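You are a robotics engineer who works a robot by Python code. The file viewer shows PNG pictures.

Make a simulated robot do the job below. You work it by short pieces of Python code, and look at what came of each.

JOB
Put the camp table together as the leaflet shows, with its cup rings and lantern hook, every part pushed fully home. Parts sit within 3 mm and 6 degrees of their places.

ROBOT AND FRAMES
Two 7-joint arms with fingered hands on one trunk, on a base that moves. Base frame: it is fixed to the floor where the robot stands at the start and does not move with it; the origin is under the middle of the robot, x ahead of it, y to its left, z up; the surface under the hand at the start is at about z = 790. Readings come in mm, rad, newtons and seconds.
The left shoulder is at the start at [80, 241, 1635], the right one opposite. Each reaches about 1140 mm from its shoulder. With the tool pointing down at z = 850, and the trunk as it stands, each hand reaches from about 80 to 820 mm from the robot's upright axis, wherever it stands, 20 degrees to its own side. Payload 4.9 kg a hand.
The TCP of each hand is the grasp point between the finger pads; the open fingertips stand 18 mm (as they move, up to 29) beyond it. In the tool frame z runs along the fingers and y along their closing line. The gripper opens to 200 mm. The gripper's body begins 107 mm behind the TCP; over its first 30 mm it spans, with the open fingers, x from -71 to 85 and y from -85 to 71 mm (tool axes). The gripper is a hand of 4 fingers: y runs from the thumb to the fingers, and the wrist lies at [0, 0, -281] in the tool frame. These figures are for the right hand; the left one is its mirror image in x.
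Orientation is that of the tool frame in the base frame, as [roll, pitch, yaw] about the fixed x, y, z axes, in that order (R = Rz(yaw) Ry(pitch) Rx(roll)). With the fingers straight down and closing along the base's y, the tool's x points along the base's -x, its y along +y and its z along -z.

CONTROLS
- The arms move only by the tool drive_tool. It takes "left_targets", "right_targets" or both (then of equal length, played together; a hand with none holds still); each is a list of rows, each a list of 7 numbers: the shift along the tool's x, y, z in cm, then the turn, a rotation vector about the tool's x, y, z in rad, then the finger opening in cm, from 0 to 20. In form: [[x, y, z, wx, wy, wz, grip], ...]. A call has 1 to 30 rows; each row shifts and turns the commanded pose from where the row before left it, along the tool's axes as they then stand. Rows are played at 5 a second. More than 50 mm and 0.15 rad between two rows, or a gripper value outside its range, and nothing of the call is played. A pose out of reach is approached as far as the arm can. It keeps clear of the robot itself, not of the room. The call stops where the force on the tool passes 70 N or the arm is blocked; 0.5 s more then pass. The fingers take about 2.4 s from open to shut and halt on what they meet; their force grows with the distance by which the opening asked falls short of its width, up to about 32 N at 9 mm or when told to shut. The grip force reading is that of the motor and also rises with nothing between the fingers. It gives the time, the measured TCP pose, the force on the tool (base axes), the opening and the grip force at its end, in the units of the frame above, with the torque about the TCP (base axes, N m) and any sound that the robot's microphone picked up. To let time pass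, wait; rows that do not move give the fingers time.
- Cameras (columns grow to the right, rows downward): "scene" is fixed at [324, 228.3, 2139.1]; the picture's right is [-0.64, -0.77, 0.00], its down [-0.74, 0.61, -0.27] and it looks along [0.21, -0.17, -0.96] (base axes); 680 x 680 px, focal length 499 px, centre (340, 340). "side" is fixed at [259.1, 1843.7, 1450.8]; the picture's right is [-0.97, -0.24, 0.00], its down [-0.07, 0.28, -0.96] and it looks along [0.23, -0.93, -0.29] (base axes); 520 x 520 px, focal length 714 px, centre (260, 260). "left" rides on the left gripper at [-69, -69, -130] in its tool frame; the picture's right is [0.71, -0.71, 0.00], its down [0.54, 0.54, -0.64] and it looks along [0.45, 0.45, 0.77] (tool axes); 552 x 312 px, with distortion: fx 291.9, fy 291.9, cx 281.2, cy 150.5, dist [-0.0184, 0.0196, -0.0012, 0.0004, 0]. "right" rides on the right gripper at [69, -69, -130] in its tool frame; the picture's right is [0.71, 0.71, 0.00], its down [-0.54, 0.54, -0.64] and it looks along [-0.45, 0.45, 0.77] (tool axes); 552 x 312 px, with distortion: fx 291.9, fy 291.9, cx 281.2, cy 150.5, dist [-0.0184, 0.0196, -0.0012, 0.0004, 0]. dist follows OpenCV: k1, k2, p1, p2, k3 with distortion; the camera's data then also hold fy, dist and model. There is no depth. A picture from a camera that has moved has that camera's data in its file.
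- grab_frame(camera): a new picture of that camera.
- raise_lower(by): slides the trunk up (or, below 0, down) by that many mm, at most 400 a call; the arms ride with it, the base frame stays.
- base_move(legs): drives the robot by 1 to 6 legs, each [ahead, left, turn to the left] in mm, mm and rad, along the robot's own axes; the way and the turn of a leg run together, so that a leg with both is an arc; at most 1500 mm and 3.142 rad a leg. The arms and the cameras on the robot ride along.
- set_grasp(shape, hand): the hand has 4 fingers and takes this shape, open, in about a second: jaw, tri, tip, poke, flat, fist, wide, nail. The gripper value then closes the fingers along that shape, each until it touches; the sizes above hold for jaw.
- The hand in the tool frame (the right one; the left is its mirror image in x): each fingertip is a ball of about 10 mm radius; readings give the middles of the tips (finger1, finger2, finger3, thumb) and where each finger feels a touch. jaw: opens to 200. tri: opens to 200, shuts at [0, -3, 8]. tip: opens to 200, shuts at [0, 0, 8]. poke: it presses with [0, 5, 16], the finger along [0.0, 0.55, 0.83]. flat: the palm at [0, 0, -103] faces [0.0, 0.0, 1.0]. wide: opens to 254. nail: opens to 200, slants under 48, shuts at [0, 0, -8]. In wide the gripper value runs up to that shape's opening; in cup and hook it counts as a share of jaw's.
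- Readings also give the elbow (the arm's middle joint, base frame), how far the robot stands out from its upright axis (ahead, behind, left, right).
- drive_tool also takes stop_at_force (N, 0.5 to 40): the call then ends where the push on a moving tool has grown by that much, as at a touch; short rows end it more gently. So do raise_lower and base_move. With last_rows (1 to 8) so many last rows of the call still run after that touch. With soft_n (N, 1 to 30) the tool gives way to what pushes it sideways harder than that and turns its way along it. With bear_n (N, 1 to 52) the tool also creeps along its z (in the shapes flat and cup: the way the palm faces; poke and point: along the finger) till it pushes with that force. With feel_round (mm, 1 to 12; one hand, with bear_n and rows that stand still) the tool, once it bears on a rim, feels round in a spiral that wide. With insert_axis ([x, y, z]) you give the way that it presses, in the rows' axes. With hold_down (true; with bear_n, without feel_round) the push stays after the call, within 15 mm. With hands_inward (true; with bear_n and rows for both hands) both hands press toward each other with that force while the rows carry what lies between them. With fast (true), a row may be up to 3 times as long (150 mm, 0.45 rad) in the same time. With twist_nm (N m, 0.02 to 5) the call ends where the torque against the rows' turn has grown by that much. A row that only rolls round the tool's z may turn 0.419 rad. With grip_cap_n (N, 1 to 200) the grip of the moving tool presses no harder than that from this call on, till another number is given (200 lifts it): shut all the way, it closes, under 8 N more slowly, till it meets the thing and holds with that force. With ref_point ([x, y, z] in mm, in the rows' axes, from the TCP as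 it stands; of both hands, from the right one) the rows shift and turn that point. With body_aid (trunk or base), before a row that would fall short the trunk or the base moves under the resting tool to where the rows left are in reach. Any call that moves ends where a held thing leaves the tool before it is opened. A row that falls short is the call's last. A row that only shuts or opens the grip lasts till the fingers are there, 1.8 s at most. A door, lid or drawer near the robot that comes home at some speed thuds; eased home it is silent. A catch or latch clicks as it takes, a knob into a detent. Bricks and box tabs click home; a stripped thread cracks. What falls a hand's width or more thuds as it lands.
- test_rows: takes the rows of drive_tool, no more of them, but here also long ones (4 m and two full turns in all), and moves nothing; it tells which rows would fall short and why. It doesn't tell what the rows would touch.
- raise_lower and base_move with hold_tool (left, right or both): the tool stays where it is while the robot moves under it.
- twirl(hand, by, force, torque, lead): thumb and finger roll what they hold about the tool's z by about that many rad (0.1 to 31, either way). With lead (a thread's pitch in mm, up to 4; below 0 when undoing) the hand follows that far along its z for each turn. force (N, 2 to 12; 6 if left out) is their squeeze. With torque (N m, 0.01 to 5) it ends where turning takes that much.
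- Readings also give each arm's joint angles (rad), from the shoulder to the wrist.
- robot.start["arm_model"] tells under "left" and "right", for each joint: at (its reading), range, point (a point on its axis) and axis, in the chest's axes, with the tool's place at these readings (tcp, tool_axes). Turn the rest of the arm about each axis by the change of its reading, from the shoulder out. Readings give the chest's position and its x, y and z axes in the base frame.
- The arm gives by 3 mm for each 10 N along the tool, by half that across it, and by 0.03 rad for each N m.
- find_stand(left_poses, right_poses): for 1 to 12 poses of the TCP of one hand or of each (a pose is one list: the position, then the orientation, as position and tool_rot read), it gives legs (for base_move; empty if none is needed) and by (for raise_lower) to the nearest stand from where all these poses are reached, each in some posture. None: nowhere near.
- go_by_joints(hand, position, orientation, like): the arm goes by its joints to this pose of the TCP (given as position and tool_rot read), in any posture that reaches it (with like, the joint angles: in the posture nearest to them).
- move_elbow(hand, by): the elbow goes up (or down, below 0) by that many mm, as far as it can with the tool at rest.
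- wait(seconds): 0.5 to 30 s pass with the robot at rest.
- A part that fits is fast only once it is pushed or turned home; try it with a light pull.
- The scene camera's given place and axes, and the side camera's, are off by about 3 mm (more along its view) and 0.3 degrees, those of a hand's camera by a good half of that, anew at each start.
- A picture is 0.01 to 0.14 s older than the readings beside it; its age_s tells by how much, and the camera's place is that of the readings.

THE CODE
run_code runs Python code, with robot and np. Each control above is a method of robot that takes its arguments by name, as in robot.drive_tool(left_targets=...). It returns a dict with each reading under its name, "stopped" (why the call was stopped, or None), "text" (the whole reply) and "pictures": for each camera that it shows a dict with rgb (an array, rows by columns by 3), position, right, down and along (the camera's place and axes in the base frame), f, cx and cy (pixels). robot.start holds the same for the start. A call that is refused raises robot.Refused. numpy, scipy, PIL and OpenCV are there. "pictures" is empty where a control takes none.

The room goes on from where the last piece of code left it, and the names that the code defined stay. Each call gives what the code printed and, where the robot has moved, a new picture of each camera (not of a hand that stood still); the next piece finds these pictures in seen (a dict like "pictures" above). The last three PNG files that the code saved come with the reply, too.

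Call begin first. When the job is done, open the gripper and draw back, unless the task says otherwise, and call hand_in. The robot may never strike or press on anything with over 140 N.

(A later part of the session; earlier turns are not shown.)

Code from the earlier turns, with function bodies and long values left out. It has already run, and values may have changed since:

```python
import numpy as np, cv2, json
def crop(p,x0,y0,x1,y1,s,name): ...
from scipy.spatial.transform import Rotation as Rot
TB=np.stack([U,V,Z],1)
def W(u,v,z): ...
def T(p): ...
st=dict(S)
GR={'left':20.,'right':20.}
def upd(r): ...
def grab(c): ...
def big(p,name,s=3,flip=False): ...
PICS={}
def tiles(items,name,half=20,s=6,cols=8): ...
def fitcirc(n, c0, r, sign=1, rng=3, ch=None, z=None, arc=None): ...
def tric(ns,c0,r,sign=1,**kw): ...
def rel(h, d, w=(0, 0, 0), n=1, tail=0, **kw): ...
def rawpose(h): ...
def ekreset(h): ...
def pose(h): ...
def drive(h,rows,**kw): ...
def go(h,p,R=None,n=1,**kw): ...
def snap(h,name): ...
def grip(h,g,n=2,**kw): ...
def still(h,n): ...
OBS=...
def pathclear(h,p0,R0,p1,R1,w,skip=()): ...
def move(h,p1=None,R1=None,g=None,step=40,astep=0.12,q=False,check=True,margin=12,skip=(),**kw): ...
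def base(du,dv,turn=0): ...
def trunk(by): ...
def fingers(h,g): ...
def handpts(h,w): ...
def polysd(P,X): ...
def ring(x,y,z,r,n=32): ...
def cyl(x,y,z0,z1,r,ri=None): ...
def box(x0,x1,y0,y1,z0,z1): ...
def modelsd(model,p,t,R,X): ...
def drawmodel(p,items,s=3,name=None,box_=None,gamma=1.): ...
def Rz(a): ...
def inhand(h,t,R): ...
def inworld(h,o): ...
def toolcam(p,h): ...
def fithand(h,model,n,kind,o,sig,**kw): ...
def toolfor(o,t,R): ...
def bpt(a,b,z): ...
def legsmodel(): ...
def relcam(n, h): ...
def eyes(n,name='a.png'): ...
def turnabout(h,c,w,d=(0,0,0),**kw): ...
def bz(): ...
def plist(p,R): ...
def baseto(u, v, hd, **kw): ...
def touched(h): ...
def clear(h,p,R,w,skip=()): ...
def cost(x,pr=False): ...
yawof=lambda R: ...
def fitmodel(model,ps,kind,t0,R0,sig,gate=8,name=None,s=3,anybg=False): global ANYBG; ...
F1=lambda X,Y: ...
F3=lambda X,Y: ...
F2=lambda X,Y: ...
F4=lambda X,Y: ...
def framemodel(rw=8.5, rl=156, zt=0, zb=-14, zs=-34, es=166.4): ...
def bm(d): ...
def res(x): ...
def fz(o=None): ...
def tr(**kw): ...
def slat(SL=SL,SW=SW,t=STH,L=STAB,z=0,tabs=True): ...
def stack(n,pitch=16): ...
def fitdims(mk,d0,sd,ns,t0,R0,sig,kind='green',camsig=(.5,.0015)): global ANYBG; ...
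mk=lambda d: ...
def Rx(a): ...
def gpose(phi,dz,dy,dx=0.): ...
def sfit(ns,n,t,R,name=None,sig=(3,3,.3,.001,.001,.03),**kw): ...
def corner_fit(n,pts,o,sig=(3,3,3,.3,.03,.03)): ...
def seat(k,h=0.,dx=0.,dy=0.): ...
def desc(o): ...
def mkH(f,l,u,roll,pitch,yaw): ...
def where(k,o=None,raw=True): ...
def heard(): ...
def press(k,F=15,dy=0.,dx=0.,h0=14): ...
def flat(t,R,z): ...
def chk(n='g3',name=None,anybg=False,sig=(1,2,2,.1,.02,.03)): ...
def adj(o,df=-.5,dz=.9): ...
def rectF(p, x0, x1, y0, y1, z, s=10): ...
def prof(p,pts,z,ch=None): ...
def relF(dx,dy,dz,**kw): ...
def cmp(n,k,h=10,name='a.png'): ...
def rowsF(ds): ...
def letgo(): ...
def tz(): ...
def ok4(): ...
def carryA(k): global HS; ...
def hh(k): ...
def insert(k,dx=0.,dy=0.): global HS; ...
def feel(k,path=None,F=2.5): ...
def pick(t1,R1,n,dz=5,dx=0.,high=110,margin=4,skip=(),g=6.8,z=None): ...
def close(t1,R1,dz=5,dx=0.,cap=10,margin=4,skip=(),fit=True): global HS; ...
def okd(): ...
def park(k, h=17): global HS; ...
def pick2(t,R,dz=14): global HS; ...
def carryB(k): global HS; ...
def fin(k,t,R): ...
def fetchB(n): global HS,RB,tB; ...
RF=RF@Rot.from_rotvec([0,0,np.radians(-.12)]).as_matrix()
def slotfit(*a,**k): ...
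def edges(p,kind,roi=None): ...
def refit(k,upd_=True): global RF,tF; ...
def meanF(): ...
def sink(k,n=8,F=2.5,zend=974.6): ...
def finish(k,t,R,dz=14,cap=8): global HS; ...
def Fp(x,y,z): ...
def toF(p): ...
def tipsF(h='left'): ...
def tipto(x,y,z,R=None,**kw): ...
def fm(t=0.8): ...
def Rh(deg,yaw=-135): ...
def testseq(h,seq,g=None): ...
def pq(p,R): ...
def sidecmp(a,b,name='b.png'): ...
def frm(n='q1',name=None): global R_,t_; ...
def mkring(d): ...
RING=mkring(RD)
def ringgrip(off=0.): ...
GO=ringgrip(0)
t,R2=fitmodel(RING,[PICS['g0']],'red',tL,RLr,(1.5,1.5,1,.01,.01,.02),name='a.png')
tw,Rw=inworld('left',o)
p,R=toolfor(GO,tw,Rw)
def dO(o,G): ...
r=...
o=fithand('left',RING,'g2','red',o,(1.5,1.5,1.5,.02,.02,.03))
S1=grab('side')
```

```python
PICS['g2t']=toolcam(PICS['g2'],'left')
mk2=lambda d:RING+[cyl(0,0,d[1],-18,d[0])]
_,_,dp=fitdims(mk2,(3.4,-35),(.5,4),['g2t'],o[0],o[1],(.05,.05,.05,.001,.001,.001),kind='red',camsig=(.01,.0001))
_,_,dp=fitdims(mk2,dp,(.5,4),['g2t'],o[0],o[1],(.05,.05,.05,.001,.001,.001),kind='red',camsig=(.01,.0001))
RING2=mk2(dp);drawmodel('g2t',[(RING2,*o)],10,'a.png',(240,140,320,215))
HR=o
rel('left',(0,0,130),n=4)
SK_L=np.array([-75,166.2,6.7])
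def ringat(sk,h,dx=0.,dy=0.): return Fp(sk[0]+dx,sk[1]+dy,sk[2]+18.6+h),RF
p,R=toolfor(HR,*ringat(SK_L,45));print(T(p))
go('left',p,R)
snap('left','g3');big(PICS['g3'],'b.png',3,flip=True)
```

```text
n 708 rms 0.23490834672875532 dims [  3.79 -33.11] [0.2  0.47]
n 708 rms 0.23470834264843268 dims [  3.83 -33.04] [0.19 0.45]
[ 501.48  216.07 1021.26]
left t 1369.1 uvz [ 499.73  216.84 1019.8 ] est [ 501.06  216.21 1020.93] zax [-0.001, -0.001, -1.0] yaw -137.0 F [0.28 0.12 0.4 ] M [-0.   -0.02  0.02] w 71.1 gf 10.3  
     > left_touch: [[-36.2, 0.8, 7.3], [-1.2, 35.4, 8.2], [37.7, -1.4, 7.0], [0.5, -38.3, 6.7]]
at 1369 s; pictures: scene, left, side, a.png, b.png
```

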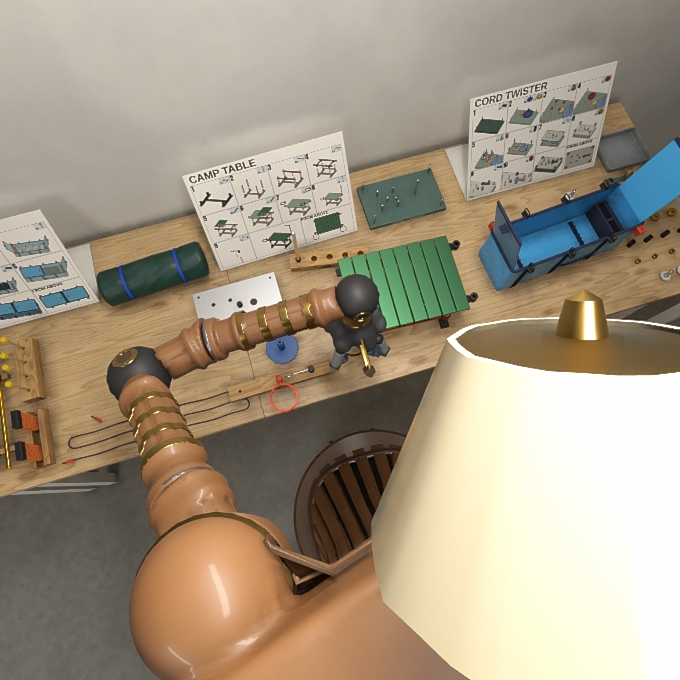

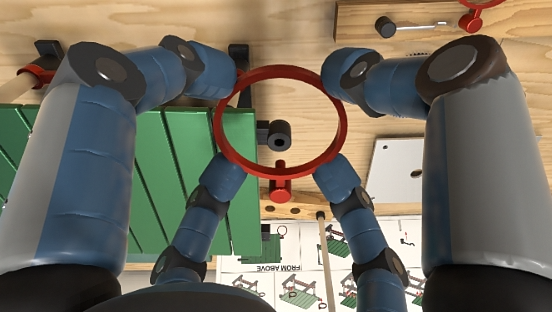

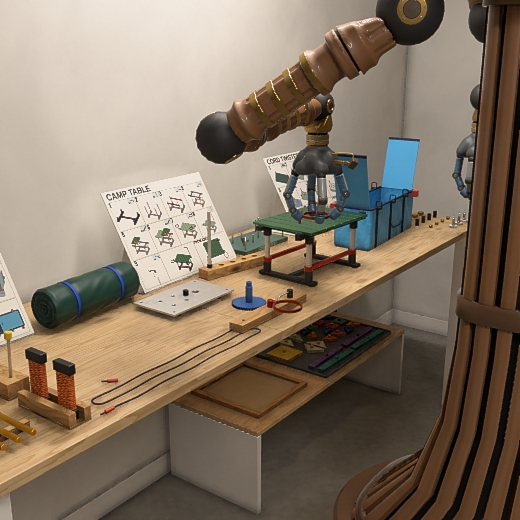

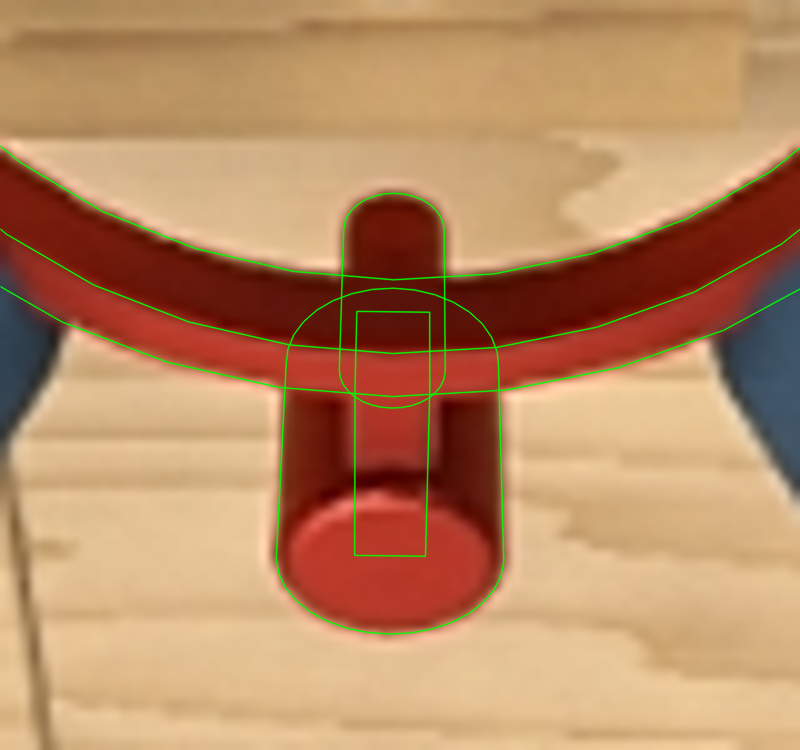

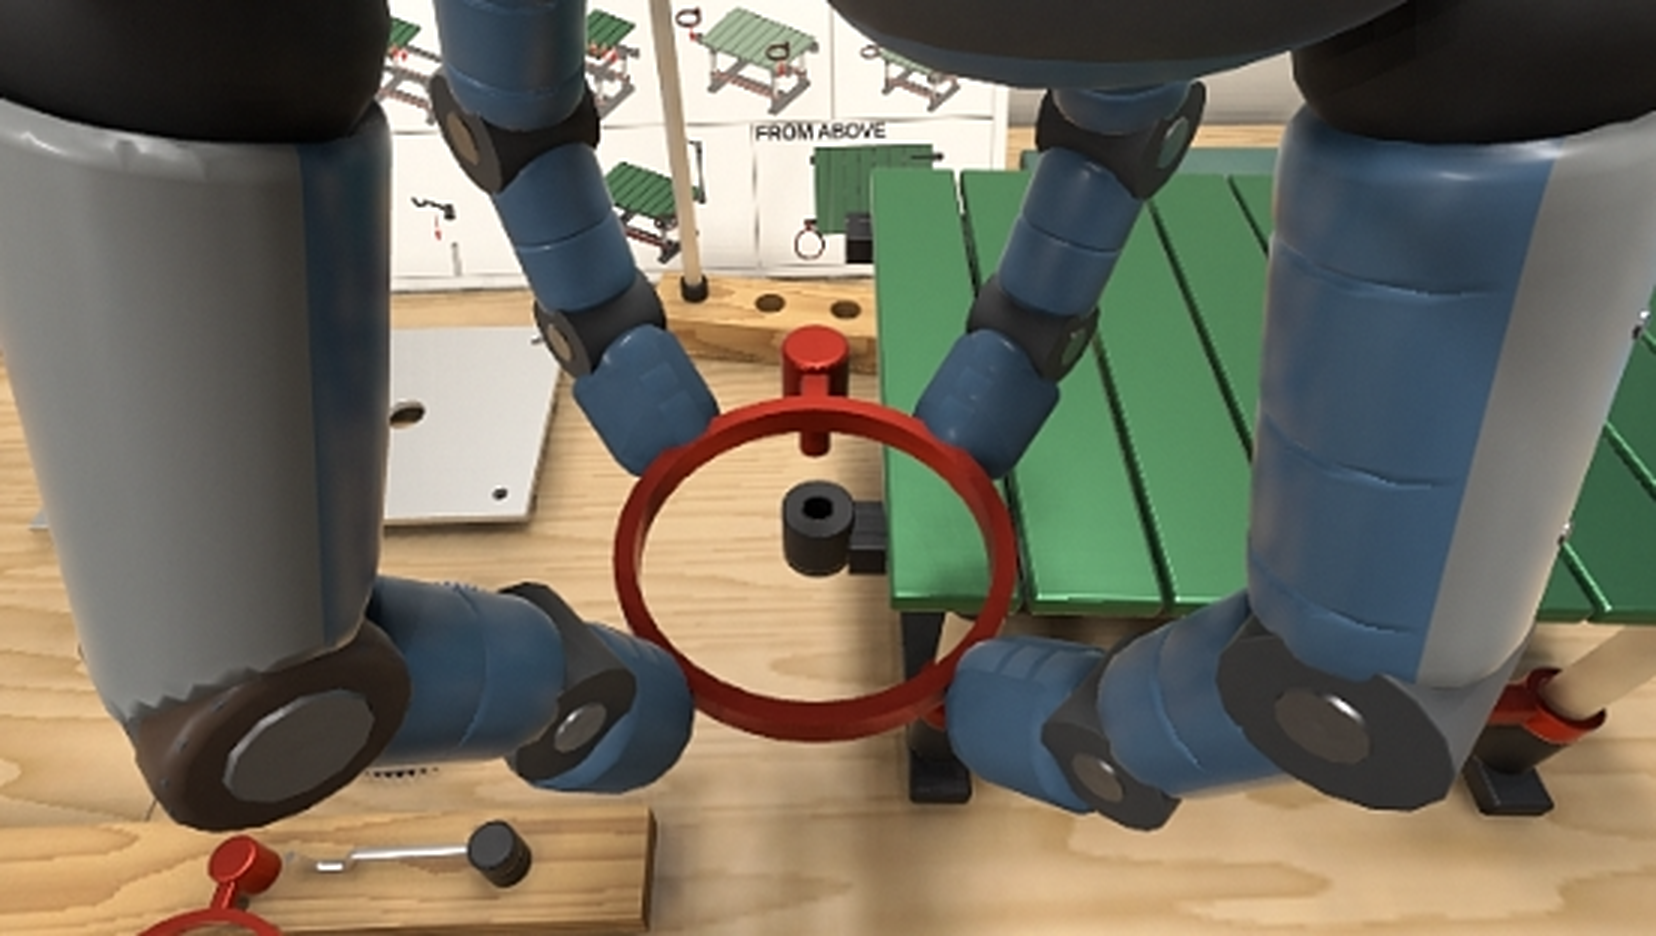

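```python
c0=T(Fp(*SK_L))
ns=['g3']
for i,d in enumerate(((35,0,0),(-70,0,-15),(35,0,-5))):
    relF(*d,n=3);snap('left','g%d'%(4+i));ns.append('g%d'%(4+i))
for n in ns:
    c_,rr,q=fitcirc(n,c0,4.2,1);print(n,np.round(toF(W(*c_)),2),rr,q)
print(tric(ns,c0,4.2,1))
tiles([(n,c0) for n in ns],'a.png',half=16,s=12,cols=4)
o=fithand('left',RING2,ns[-1],'red',HR,(1.5,1.5,1.5,.02,.02,.03));print(dO(o,GO))
```

```text
g3 [-73.25 166.32   6.7 ] 4.071618310681202 2.41886305809021
g4 [-74.21 166.54   6.7 ] 4.228632368275765 2.2702014446258545
g5 [-75.63 161.7    6.7 ] 1.2075576785236728 1.627490520477295
g6 [-74.14 166.33   6.7 ] 3.994154794230875 2.051907539367676
(array([555.8 , 213.19, 953.37]), array([1.36, 1.34, 3.64, 1.13]), array([4.07, 4.23, 1.21, 3.99]))
fit n 567 rms 0.31 d [0.25 0.46 0.  ] deg [-0.18 -0.07  0.2 ] sd [0.19 0.12 0.21 0.26 0.23 0.15]
(array([0.11, 0.44, 1.05]), array([-0.12, -0.09, -0.62]))
at 1372 s; pictures: scene, left, side, a.png
```

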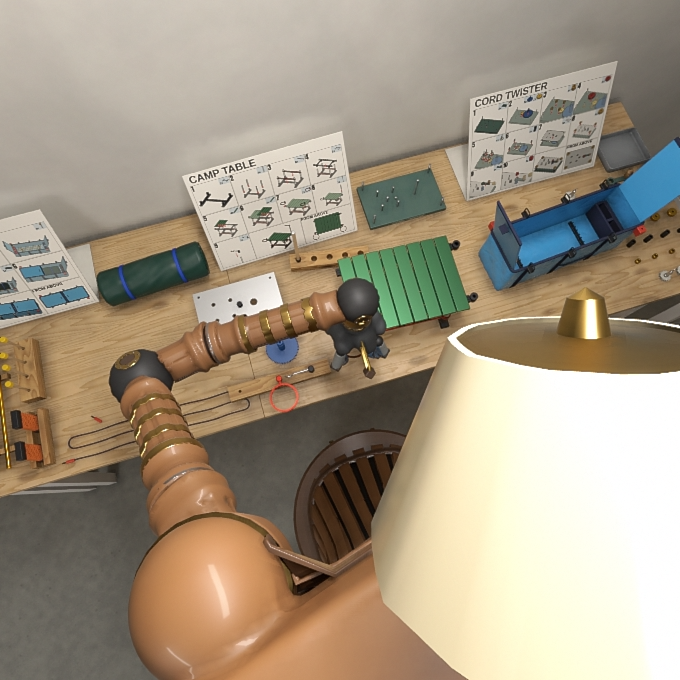

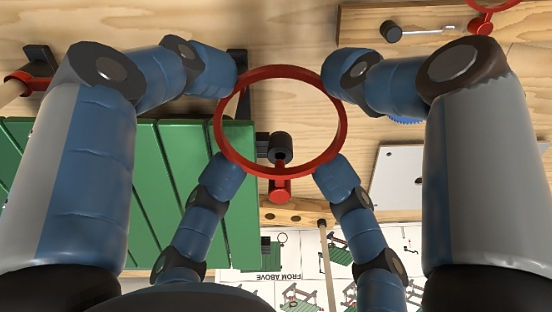

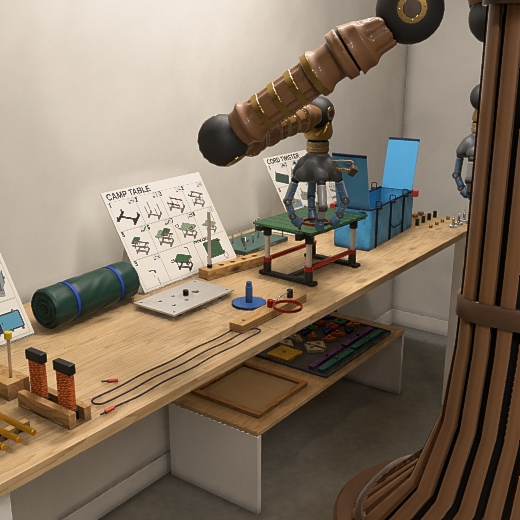

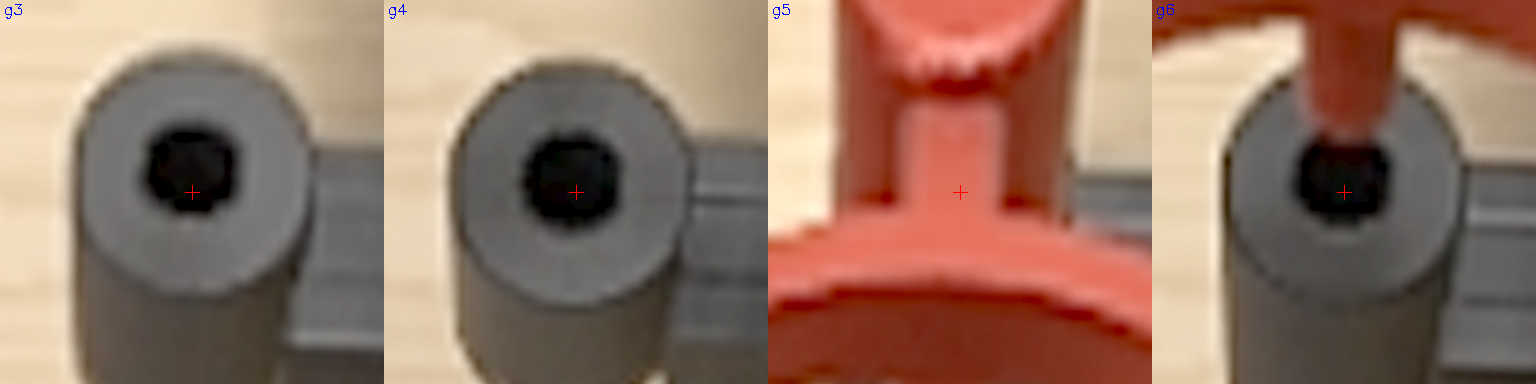

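```python
HR=o
def sockrel(n,sk,r=4.1):
    PICS['_r']=relcam(n,'left');c_,rr,q=fitcirc('_r',T(Fp(*sk)),r,1);return np.round(toF(W(*c_)),2),round(rr,2)
for n in('g3','g4','g6'): print(n,sockrel(n,(-74.3,166.3,7.0)))
def rwhere(sk,o=None,raw=False,zp=-33):
    o=o or HR;p,R=rawpose('left') if raw else pose('left');t=p+R@o[0];Rr=R@o[1]
    return np.round(toF(t+Rr@np.array([0,0,zp]))-np.array(sk),1),np.round(np.degrees(Rot.from_matrix(RF.T@Rr).as_rotvec()),1)
print(rwhere((-74.3,166.3,7.0)))
```

```text
g3 (array([-68.74, 165.82,   7.  ]), np.float64(0.92))
g4 (array([-71.25, 166.61,   7.  ]), np.float64(4.07))
g6 (array([-73.83, 166.85,   7.  ]), np.float64(4.0))
(array([-0.6,  0.4, 10. ]), array([-0.2, -0. ,  0.2]))
at 1372 s; pictures: none, as the robot has not moved
```

```python
SKL=np.array([-74.0,166.8,7.0])
w=rwhere(SKL)[0];relF(-w[0],-w[1],-6,n=4);print(rwhere(SKL))
for i in range(7):
    r=relF(0,0,-2,n=4,stop_at_force=1.5);f=fm(.5);print(rwhere(SKL)[0],rwhere(SKL,raw=True)[0],np.round(f,2),np.round(RF.T@st['left_torque'],2),r['stopped'],heard())
    if r['stopped'] or f[2]>1: break
snap('left','g7');o=fithand('left',RING,'g7','red',HR,(1.5,1.5,1.5,.02,.02,.03));print(dO(o,HR));crop(PICS['g7'],230,125,330,215,10,'a.png')
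```

```text
(array([-0. ,  0.2,  4. ]), array([-0.2, -0. ,  0.2]))
[0.  0.2 2. ] [0.3 0.3 1.8] [-0.11  0.44  0.08] [ 0.01  0.04 -0.01] None []
[-0.   0.1  0.1] [-0.3 -0.8  1. ] [-0.17 -0.03  0.05] [ 0.02 -0.   -0.01] None []
[ 0.1  0.2 -1.9] [ 0.7  1.  -2. ] [ 0.2  -0.69  0.07] [-0.01 -0.   -0.06] None []
[-0.4 -0.5 -3.9] [-0.2 -0.4 -3.9] [ 0.34 -0.2   0.12] [0.   0.02 0.02] stopped in row 4 (left hand): the force on the tool changed by as much as was asked; the commanded pose now lies on the row's line, as far along as the tool got []
fit n 541 rms 0.28 d [0.07 0.46 0.06] deg [-0.18  0.13  0.38] sd [0.15 0.12 0.21 0.28 0.21 0.14]
(array([0.07, 0.46, 0.06]), array([-0.18,  0.13,  0.38]))
at 1380 s; pictures: scene, left, side, a.png
```

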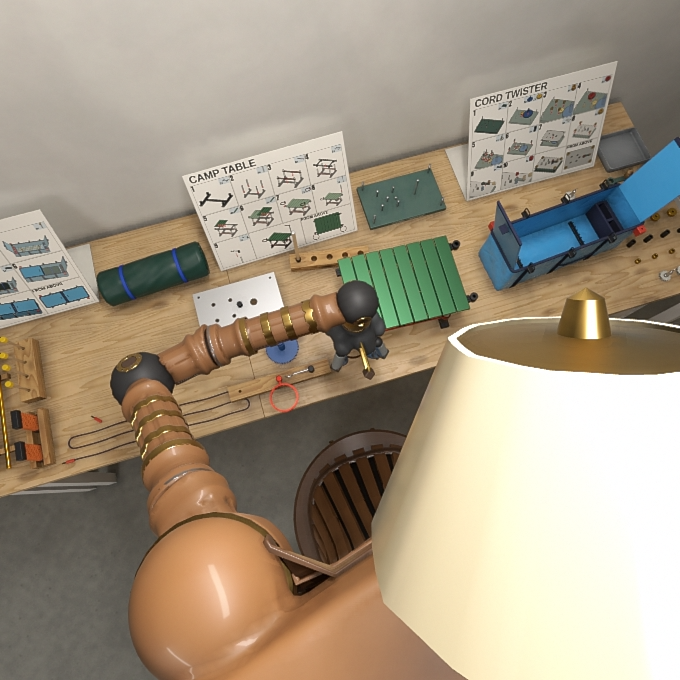

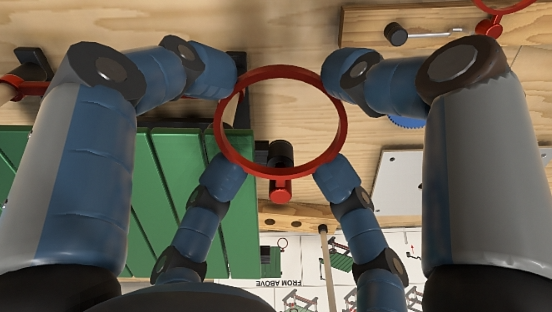

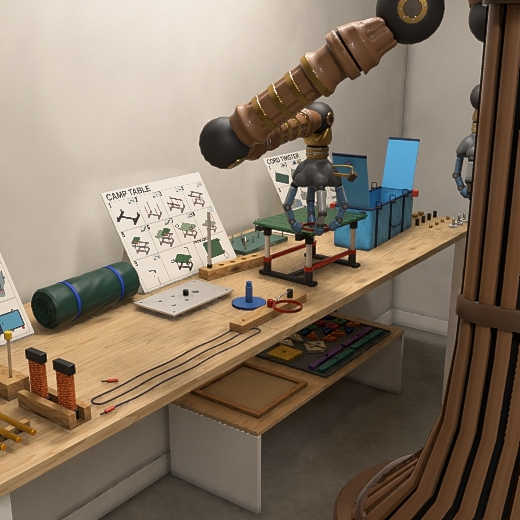

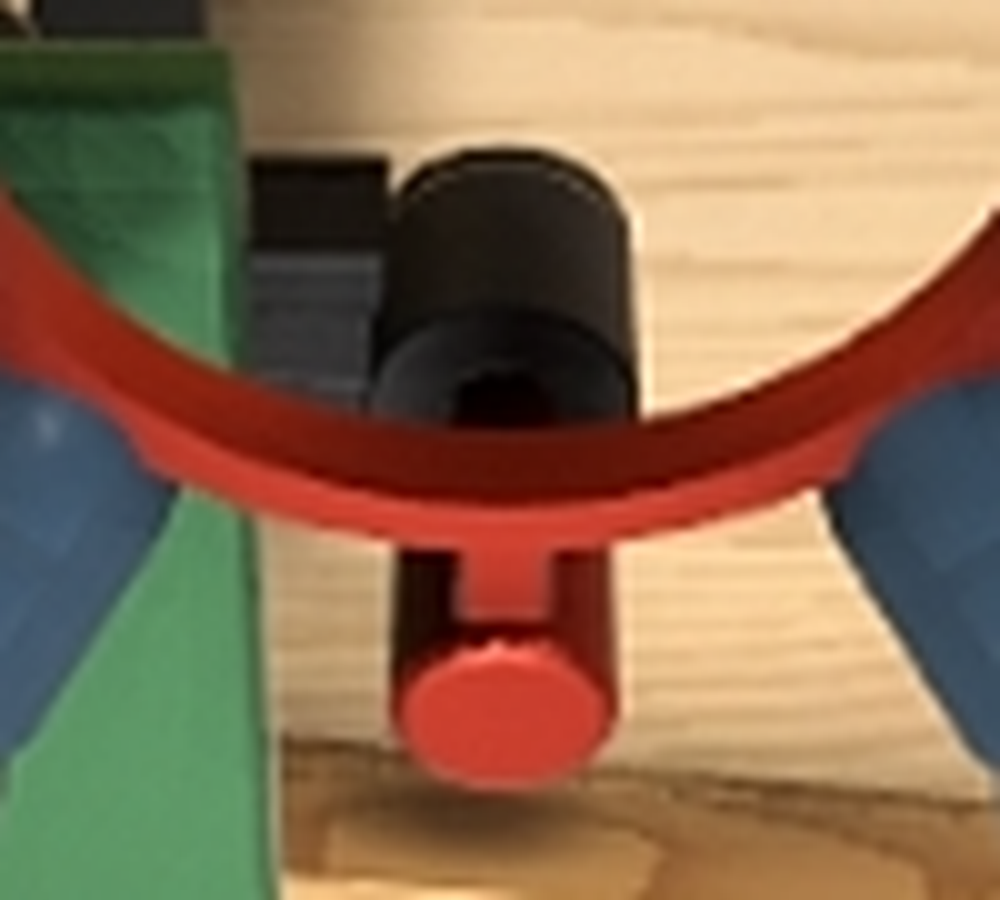

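```python
HR=o
for i in range(12):
    relF(0,0,-1.2,n=2);h_=heard();f=fm(.5);print(rwhere(SKL)[0],rwhere(SKL,raw=True)[0],np.round(f,2),np.round(RF.T@st['left_torque'],2),h_,heard())
    if f[2]>2.2 or h_ or heard(): break
snap('left','g7');o=fithand('left',RING,'g7','red',HR,(1.5,1.5,1.5,.02,.02,.03));print(dO(o,HR),rwhere(SKL,o));crop(PICS['g7'],230,125,330,215,10,'a.png')
```

```text
[-0.2  0.1 -4.6] [ 0.1  0.3 -4. ] [ 0.35 -0.09 -0.28] [ 0.01 -0.03  0.01] [] []
[ 0.3  0.2 -5.2] [ 1.3  0.3 -4.2] [ 0.08 -0.14 -0.11] [0.   0.   0.02] [] []
[ 0.1  0.3 -6.7] [-0.5  0.4 -7.4] [ 0.39 -0.39 -0.14] [-0.02  0.04 -0.03] [] []
[ 0.2  0.3 -8.1] [ 0.7  0.4 -8.8] [-0.01 -0.21  0.03] [ 0.01 -0.02  0.  ] [] []
[ 0.1  0.5 -9.4] [-0.4  1.3 -9.7] [ 0.5  -1.07  0.09] [-0.02 -0.05 -0.06] [] []
[  0.3   0.6 -10.6] [  1.4   1.3 -10.8] [-0.49 -0.43  0.11] [-0.02 -0.01 -0.02] [] []
[  0.2   0.8 -11.8] [ -0.2   1.5 -11.5] [-1.18 -0.92  0.65] [-0.04  0.02 -0.05] [] []
[  0.3   0.6 -13.1] [  1.   -0.6 -13.7] [ 1.75  0.17 -0.89] [-0.01 -0.    0.  ] [] []
[  0.3   0.5 -14.3] [ -0.6  -0.5 -14.4] [3.23 0.56 1.99] [ 0.   -0.08  0.01] ['heard: snap'] []
fit n 543 rms 0.30 d [ 0.22 -0.17  0.33] deg [-0.01  0.16 -0.05] sd [0.16 0.12 0.21 0.28 0.2  0.14]
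(array([ 0.22, -0.17,  0.33]), array([-0.01,  0.16, -0.05])) (array([  0.4,   0.4, -13.9]), array([-0.3,  0.1,  0.4]))
at 1391 s; pictures: scene, left, side, a.png
```

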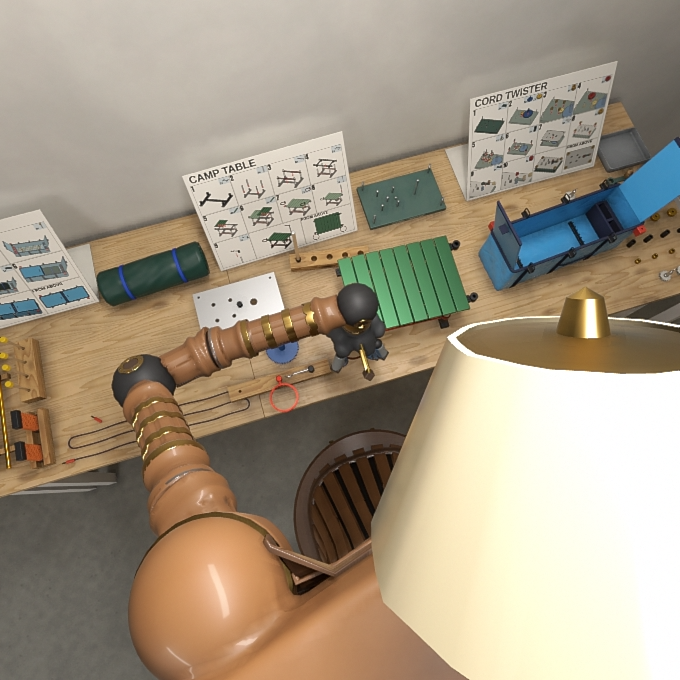

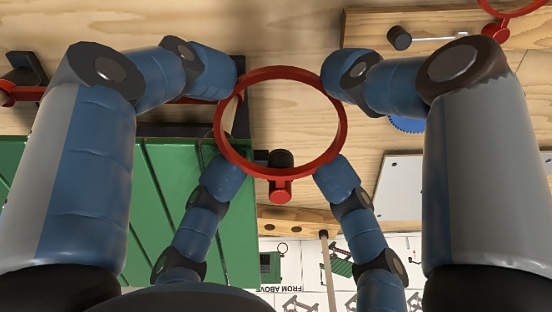

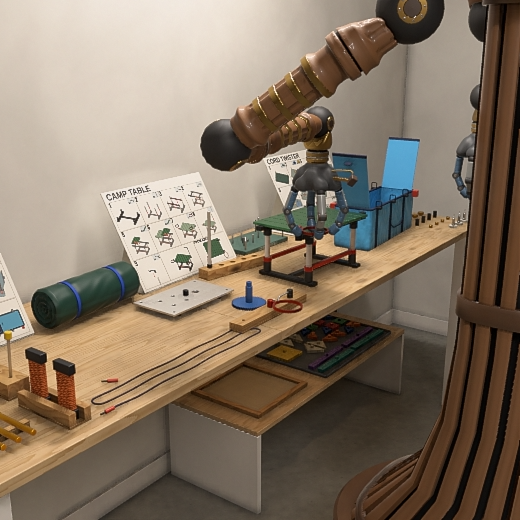

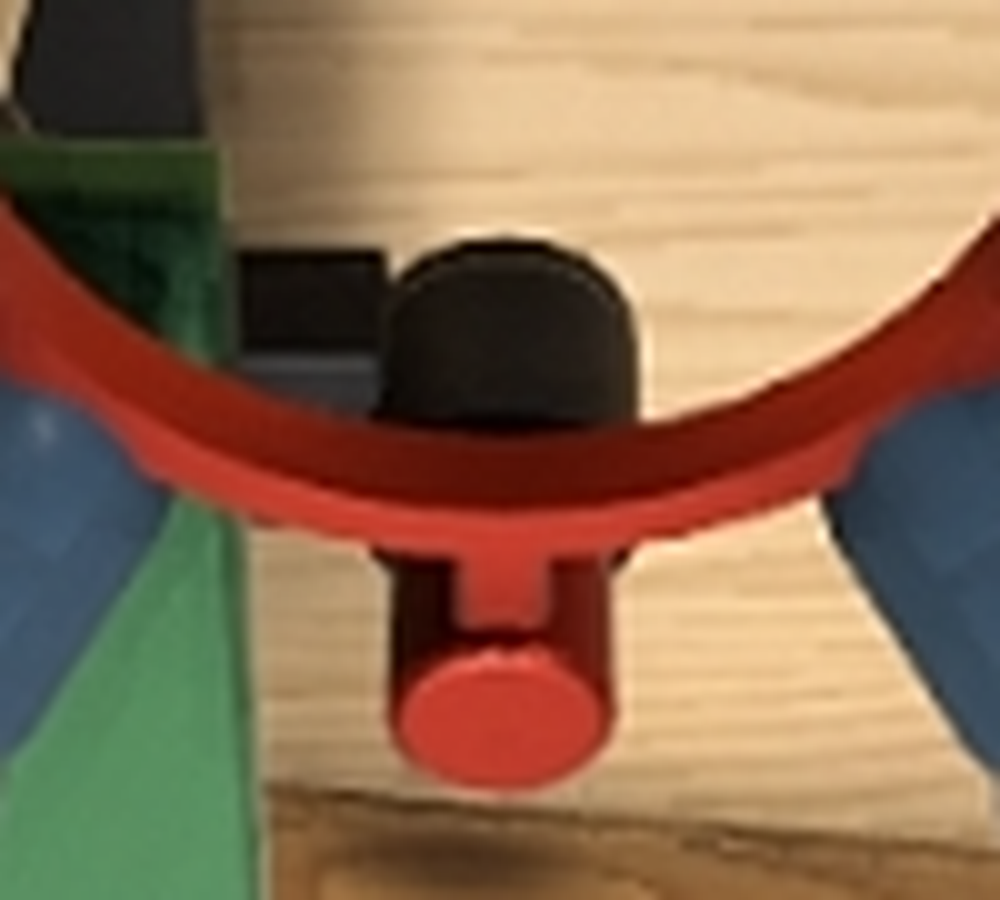

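```python
GR['left']=9.2;drive('left',still('left',4));print(heard(),touched('left'),st['left_gripper_width']);ekreset('left')
r=rel('left',(0,0,30),n=4,stop_at_force=3);print(r['stopped'],heard())
snap('left','g8');t,R=fitmodel(RING,[PICS['g8']],'red',*ringat(SKL,0),(1.5,1.5,1.5,.02,.02,.03),name='a.png');print(toF(t),np.degrees(Rot.from_matrix(RF.T@R).as_rotvec()))
rel('left',(0,0,40),n=2)
OBS['ringL']=((460,565),(175,258),975)
```

```text
[] [] 91.6
None []
fit n 573 rms 0.38 d [ 0.07 -0.04  0.27] deg [-0.15  0.17  0.59] sd [0.15 0.15 0.24 0.35 0.24 0.17]
[-73.93 166.76  25.87] [-0.15  0.17  0.59]
at 1395 s; pictures: scene, left, side, a.png
```

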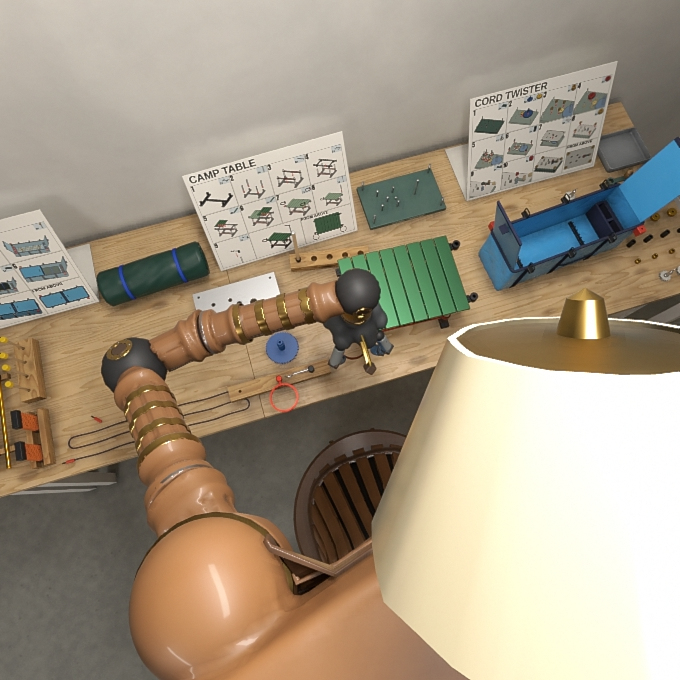

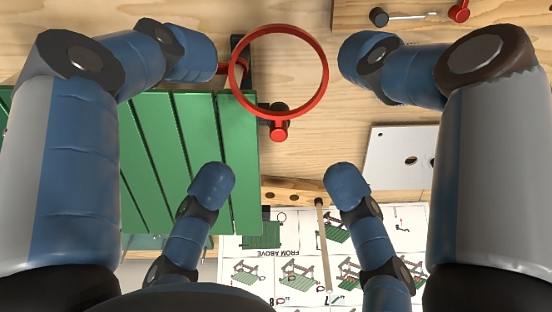

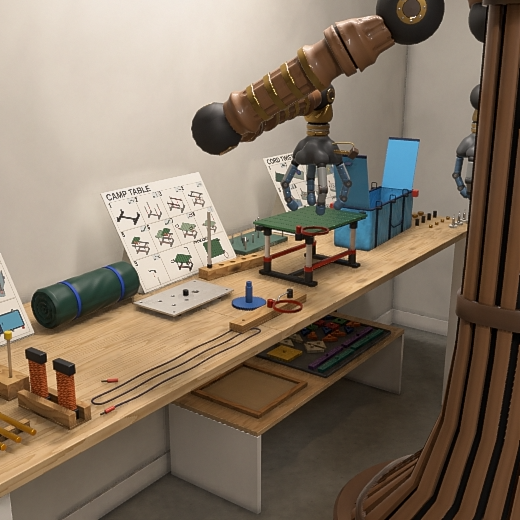

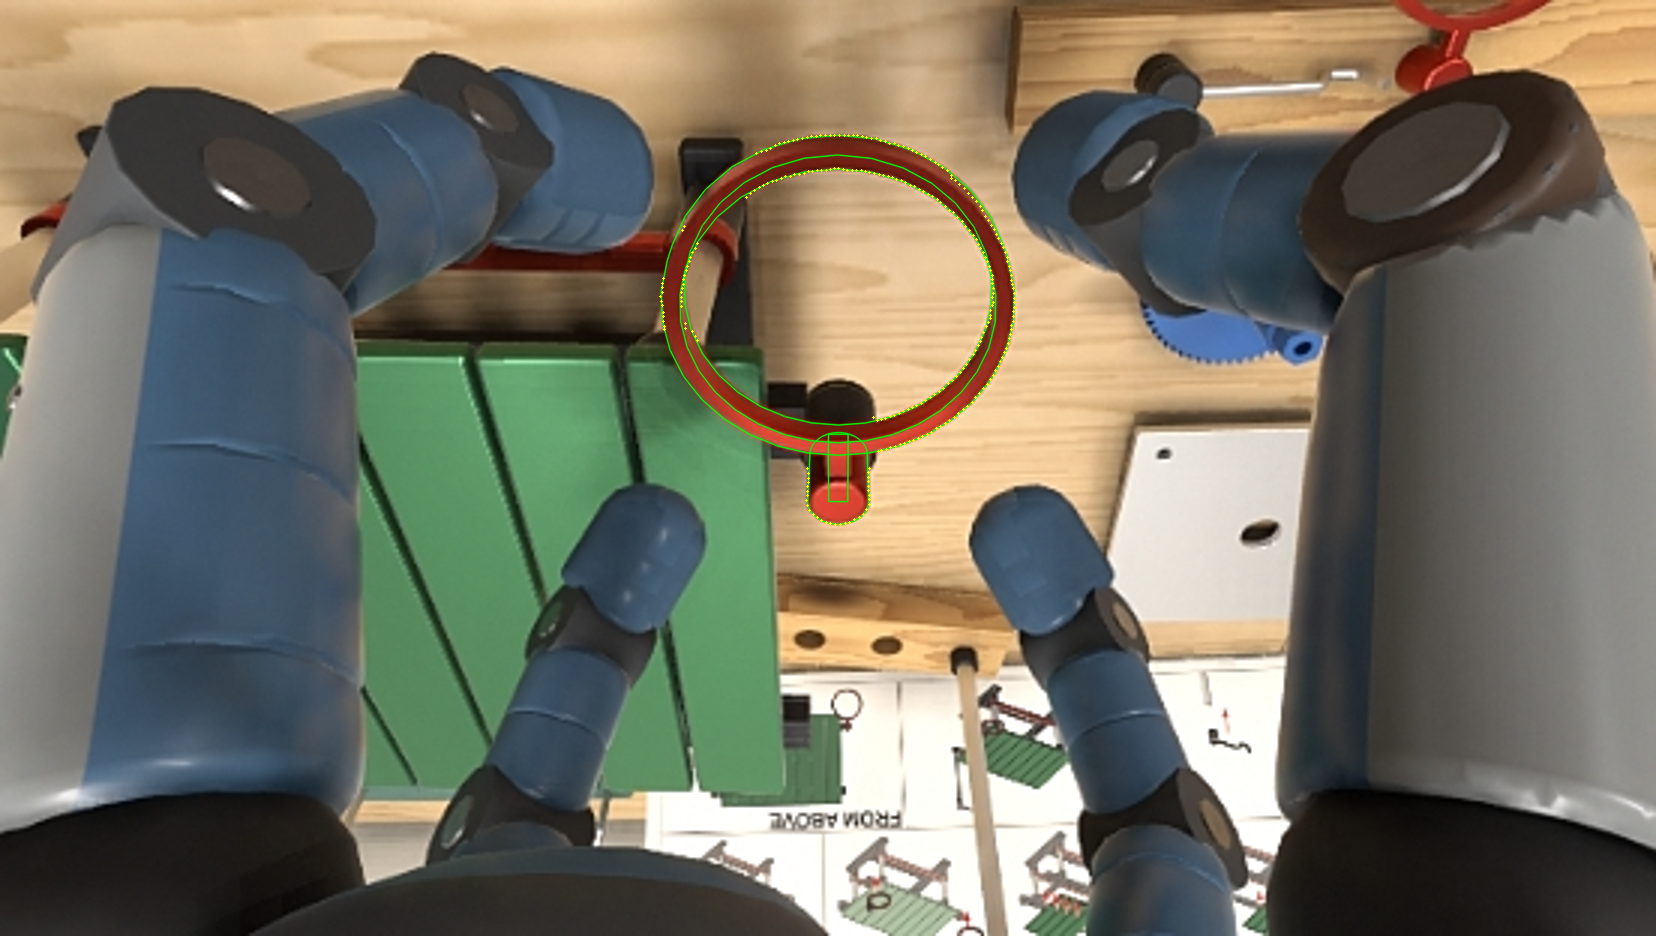

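```python
GO=ringgrip(-10)
tR,RRr=W(505.2,419.5,830.7),TB@Rot.from_rotvec(np.radians([.15,-1.89,0])).as_matrix()
p,R=toolfor(GO,tR,RRr);print(T(p))
move('left',p+[0,0,200],R,q=True)
move('left',p+[0,0,60],R,q=True)
GR['left']=8.9
go('left',p+[0,0,25],R,skip=('holder',))
snap('left','g0');o=fithand('left',RING,'g0','red',inhand('left',tR,RRr),(2,2,1,.01,.01,.02),name='a.png')
tw,Rw=inworld('left',o);p,R=toolfor(GO,tw,Rw);print(T(tw),T(p),np.degrees(Rot.from_matrix(TB.T@Rw).as_rotvec()))
print([np.round(T(p+R@np.array(q)),1) for q in st['left_fingertips']])
```

```text
[452.19 419.49 833.15]
left t 1399.0 uvz [451.22 420.49 858.2 ] est [451.96 419.73 858.2 ] zax [0.033, 0.003, -0.999] yaw -145.0 F [-0.11 -0.26 -0.6 ] M [-0.03  0.03  0.  ] w 88.6 gf 0.1  
fit n 765 rms 0.32 d [ 0.48 -0.82  1.17] deg [-0.2   0.09 -0.04] sd [0.11 0.13 0.17 0.22 0.21 0.15]
[505.65 418.68 831.88] [452.64 418.72 834.42] [-0.04 -1.8  -0.04]
[array([407.6, 387.7, 824.3]), array([484.5, 374. , 827.5]), array([497.2, 449.6, 827.4]), array([421.6, 463.5, 825.4])]
at 1399 s; pictures: scene, left, side, a.png
```

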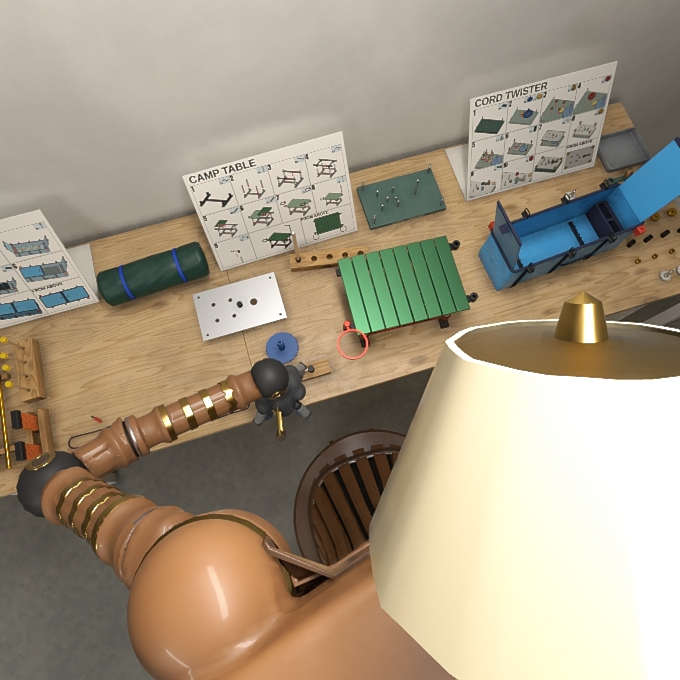

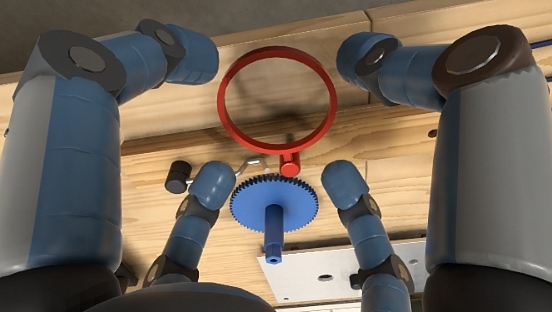

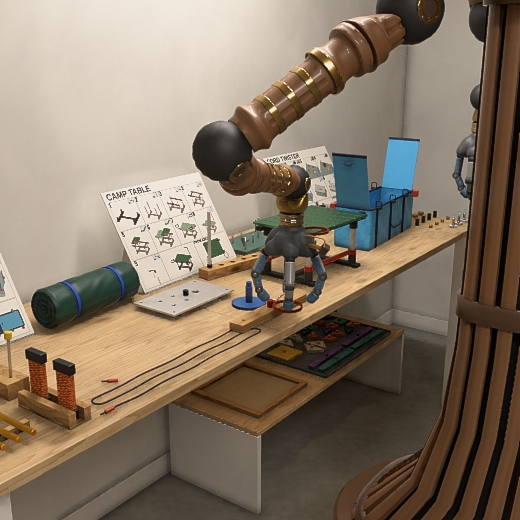

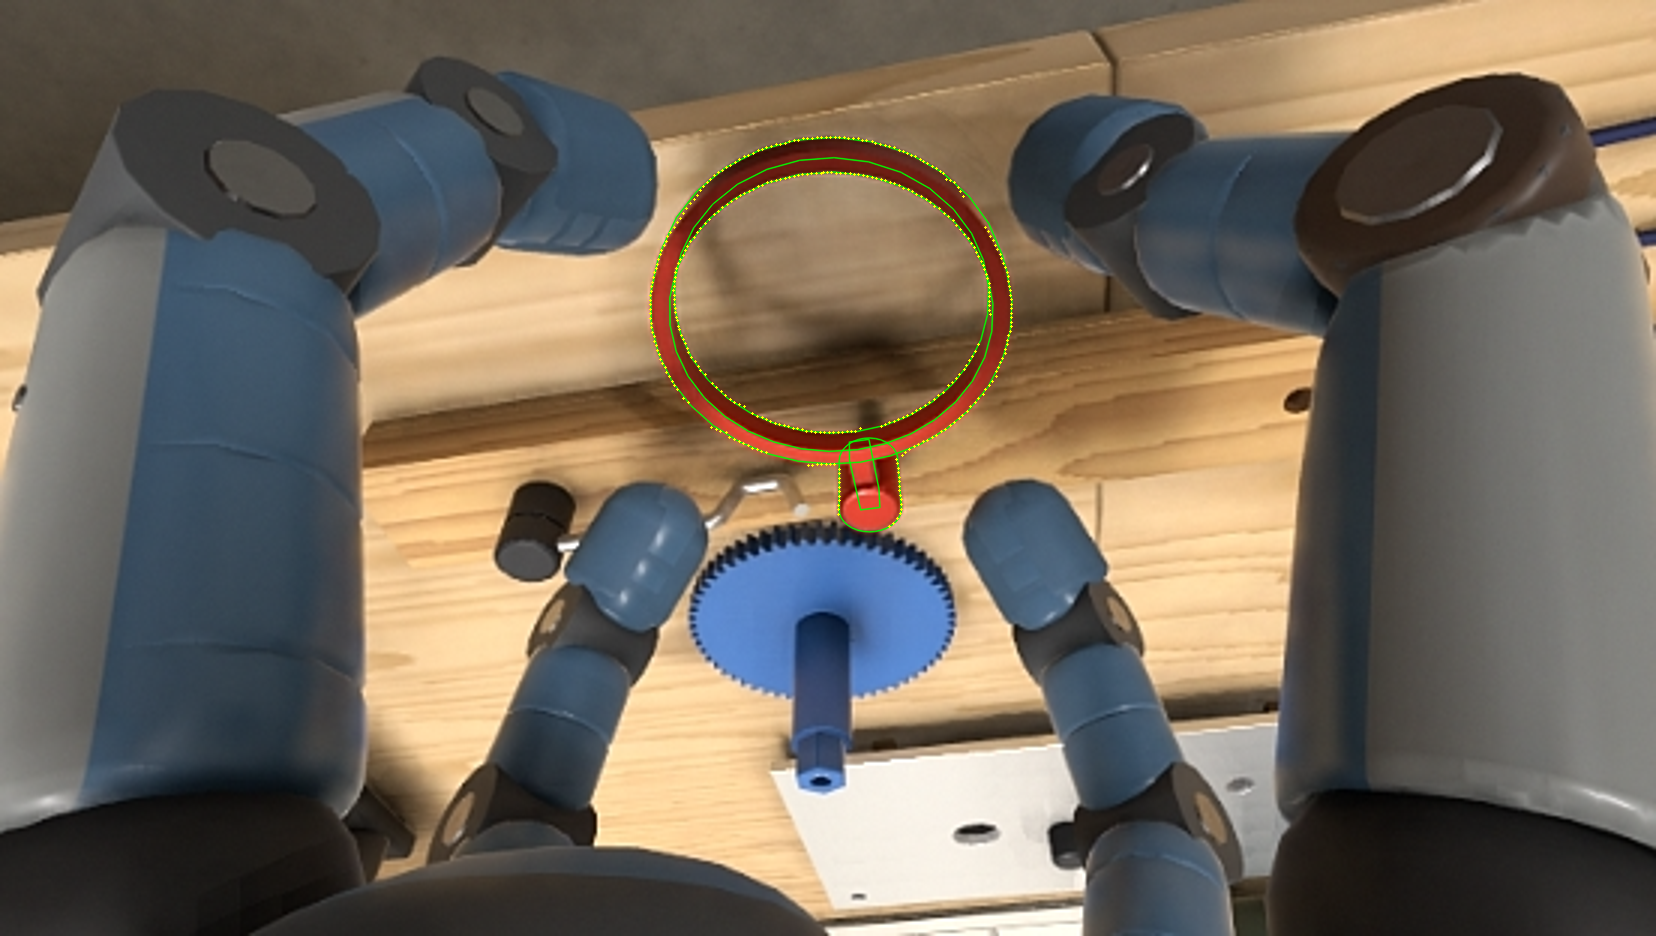

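```python
GO=ringgrip(-17);p,R=toolfor(GO,tw,Rw)
go('left',p+[0,0,20],R,skip=('holder',))
r=go('left',p,R,skip=('holder',),step=2.5,stop_at_force=2,n=0);assert not r['stopped']
snap('left','g1');o=fithand('left',RING,'g1','red',GO,(1.5,1.5,1.5,.01,.01,.02),name='a.png');d=dO(o,GO);print(d,touched('left'))
rel('left',(d[0][0],d[0][1],d[0][2]-.6),n=2)
fingers('left',8.2)
grip('left',0,3,grip_cap_n=10)
print(fm(),touched('left'))
snap('left','g1');o=fithand('left',RING,'g1','red',GO,(1.5,1.5,1.5,.02,.02,.03),name='b.png');print(dO(o,GO))
```

```text
left t 1399.7 uvz [452.29 418.45 854.8 ] est [452.55 418.66 854.49] zax [0.031, -0.001, -1.0] yaw -152.1 F [-0.01 -0.76 -0.4 ] M [-0.05  0.01 -0.04] w 88.6 gf 0.0  
left t 1402.2 uvz [453.33 417.79 833.6 ] est [452.74 418.53 834.27] zax [0.031, -0.001, -1.0] yaw -152.0 F [ 0.65 -0.27 -0.5 ] M [ 0.02 -0.02  0.  ] w 88.6 gf 0.1  
fit n 736 rms 0.34 d [-1.63  1.01  0.98] deg [ 0.16 -0.03 -0.15] sd [0.1  0.13 0.15 0.19 0.17 0.14]
(array([-1.63,  1.01,  0.98]), array([ 0.16, -0.03, -0.15])) []
left t 1405.6 uvz [451.95 419.28 834.1 ] est [451.23 419.49 834.57] zax [0.031, -0.001, -1.0] yaw -152.0 F [ 0.11  0.26 -0.7 ] M [-0.02  0.03  0.03] w 68.7 gf 10.3  
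     > left_mean force: [-0.08, 0.21, 0.1]
     > left_touch: [[-36.9, -1.2, 7.7], [1.2, 36.6, 7.7], [36.4, 0.9, 8.0], [-1.9, -35.6, 8.1]]
     tips [[-44.0, 0.5, 7.4], [-0.6, 44.2, 7.9], [44.7, 1.2, 7.4], [-1.0, -43.7, 8.0]]
[ 0.37  0.31 -0.2 ] ['left_touch: [[-36.1, -0.9, 7.7], [1.2, 37.3, 7.8], [36.7, 0.6, 8.3], [-0.7, -36.5, 8.2]]']
fit n 667 rms 0.32 d [0.22 0.64 0.84] deg [-0.24  0.11  1.13] sd [0.11 0.15 0.17 0.21 0.19 0.16]
(array([0.22, 0.64, 0.84]), array([-0.24,  0.11,  1.13]))
at 1406 s; pictures: scene, left, side, a.png, b.png
```

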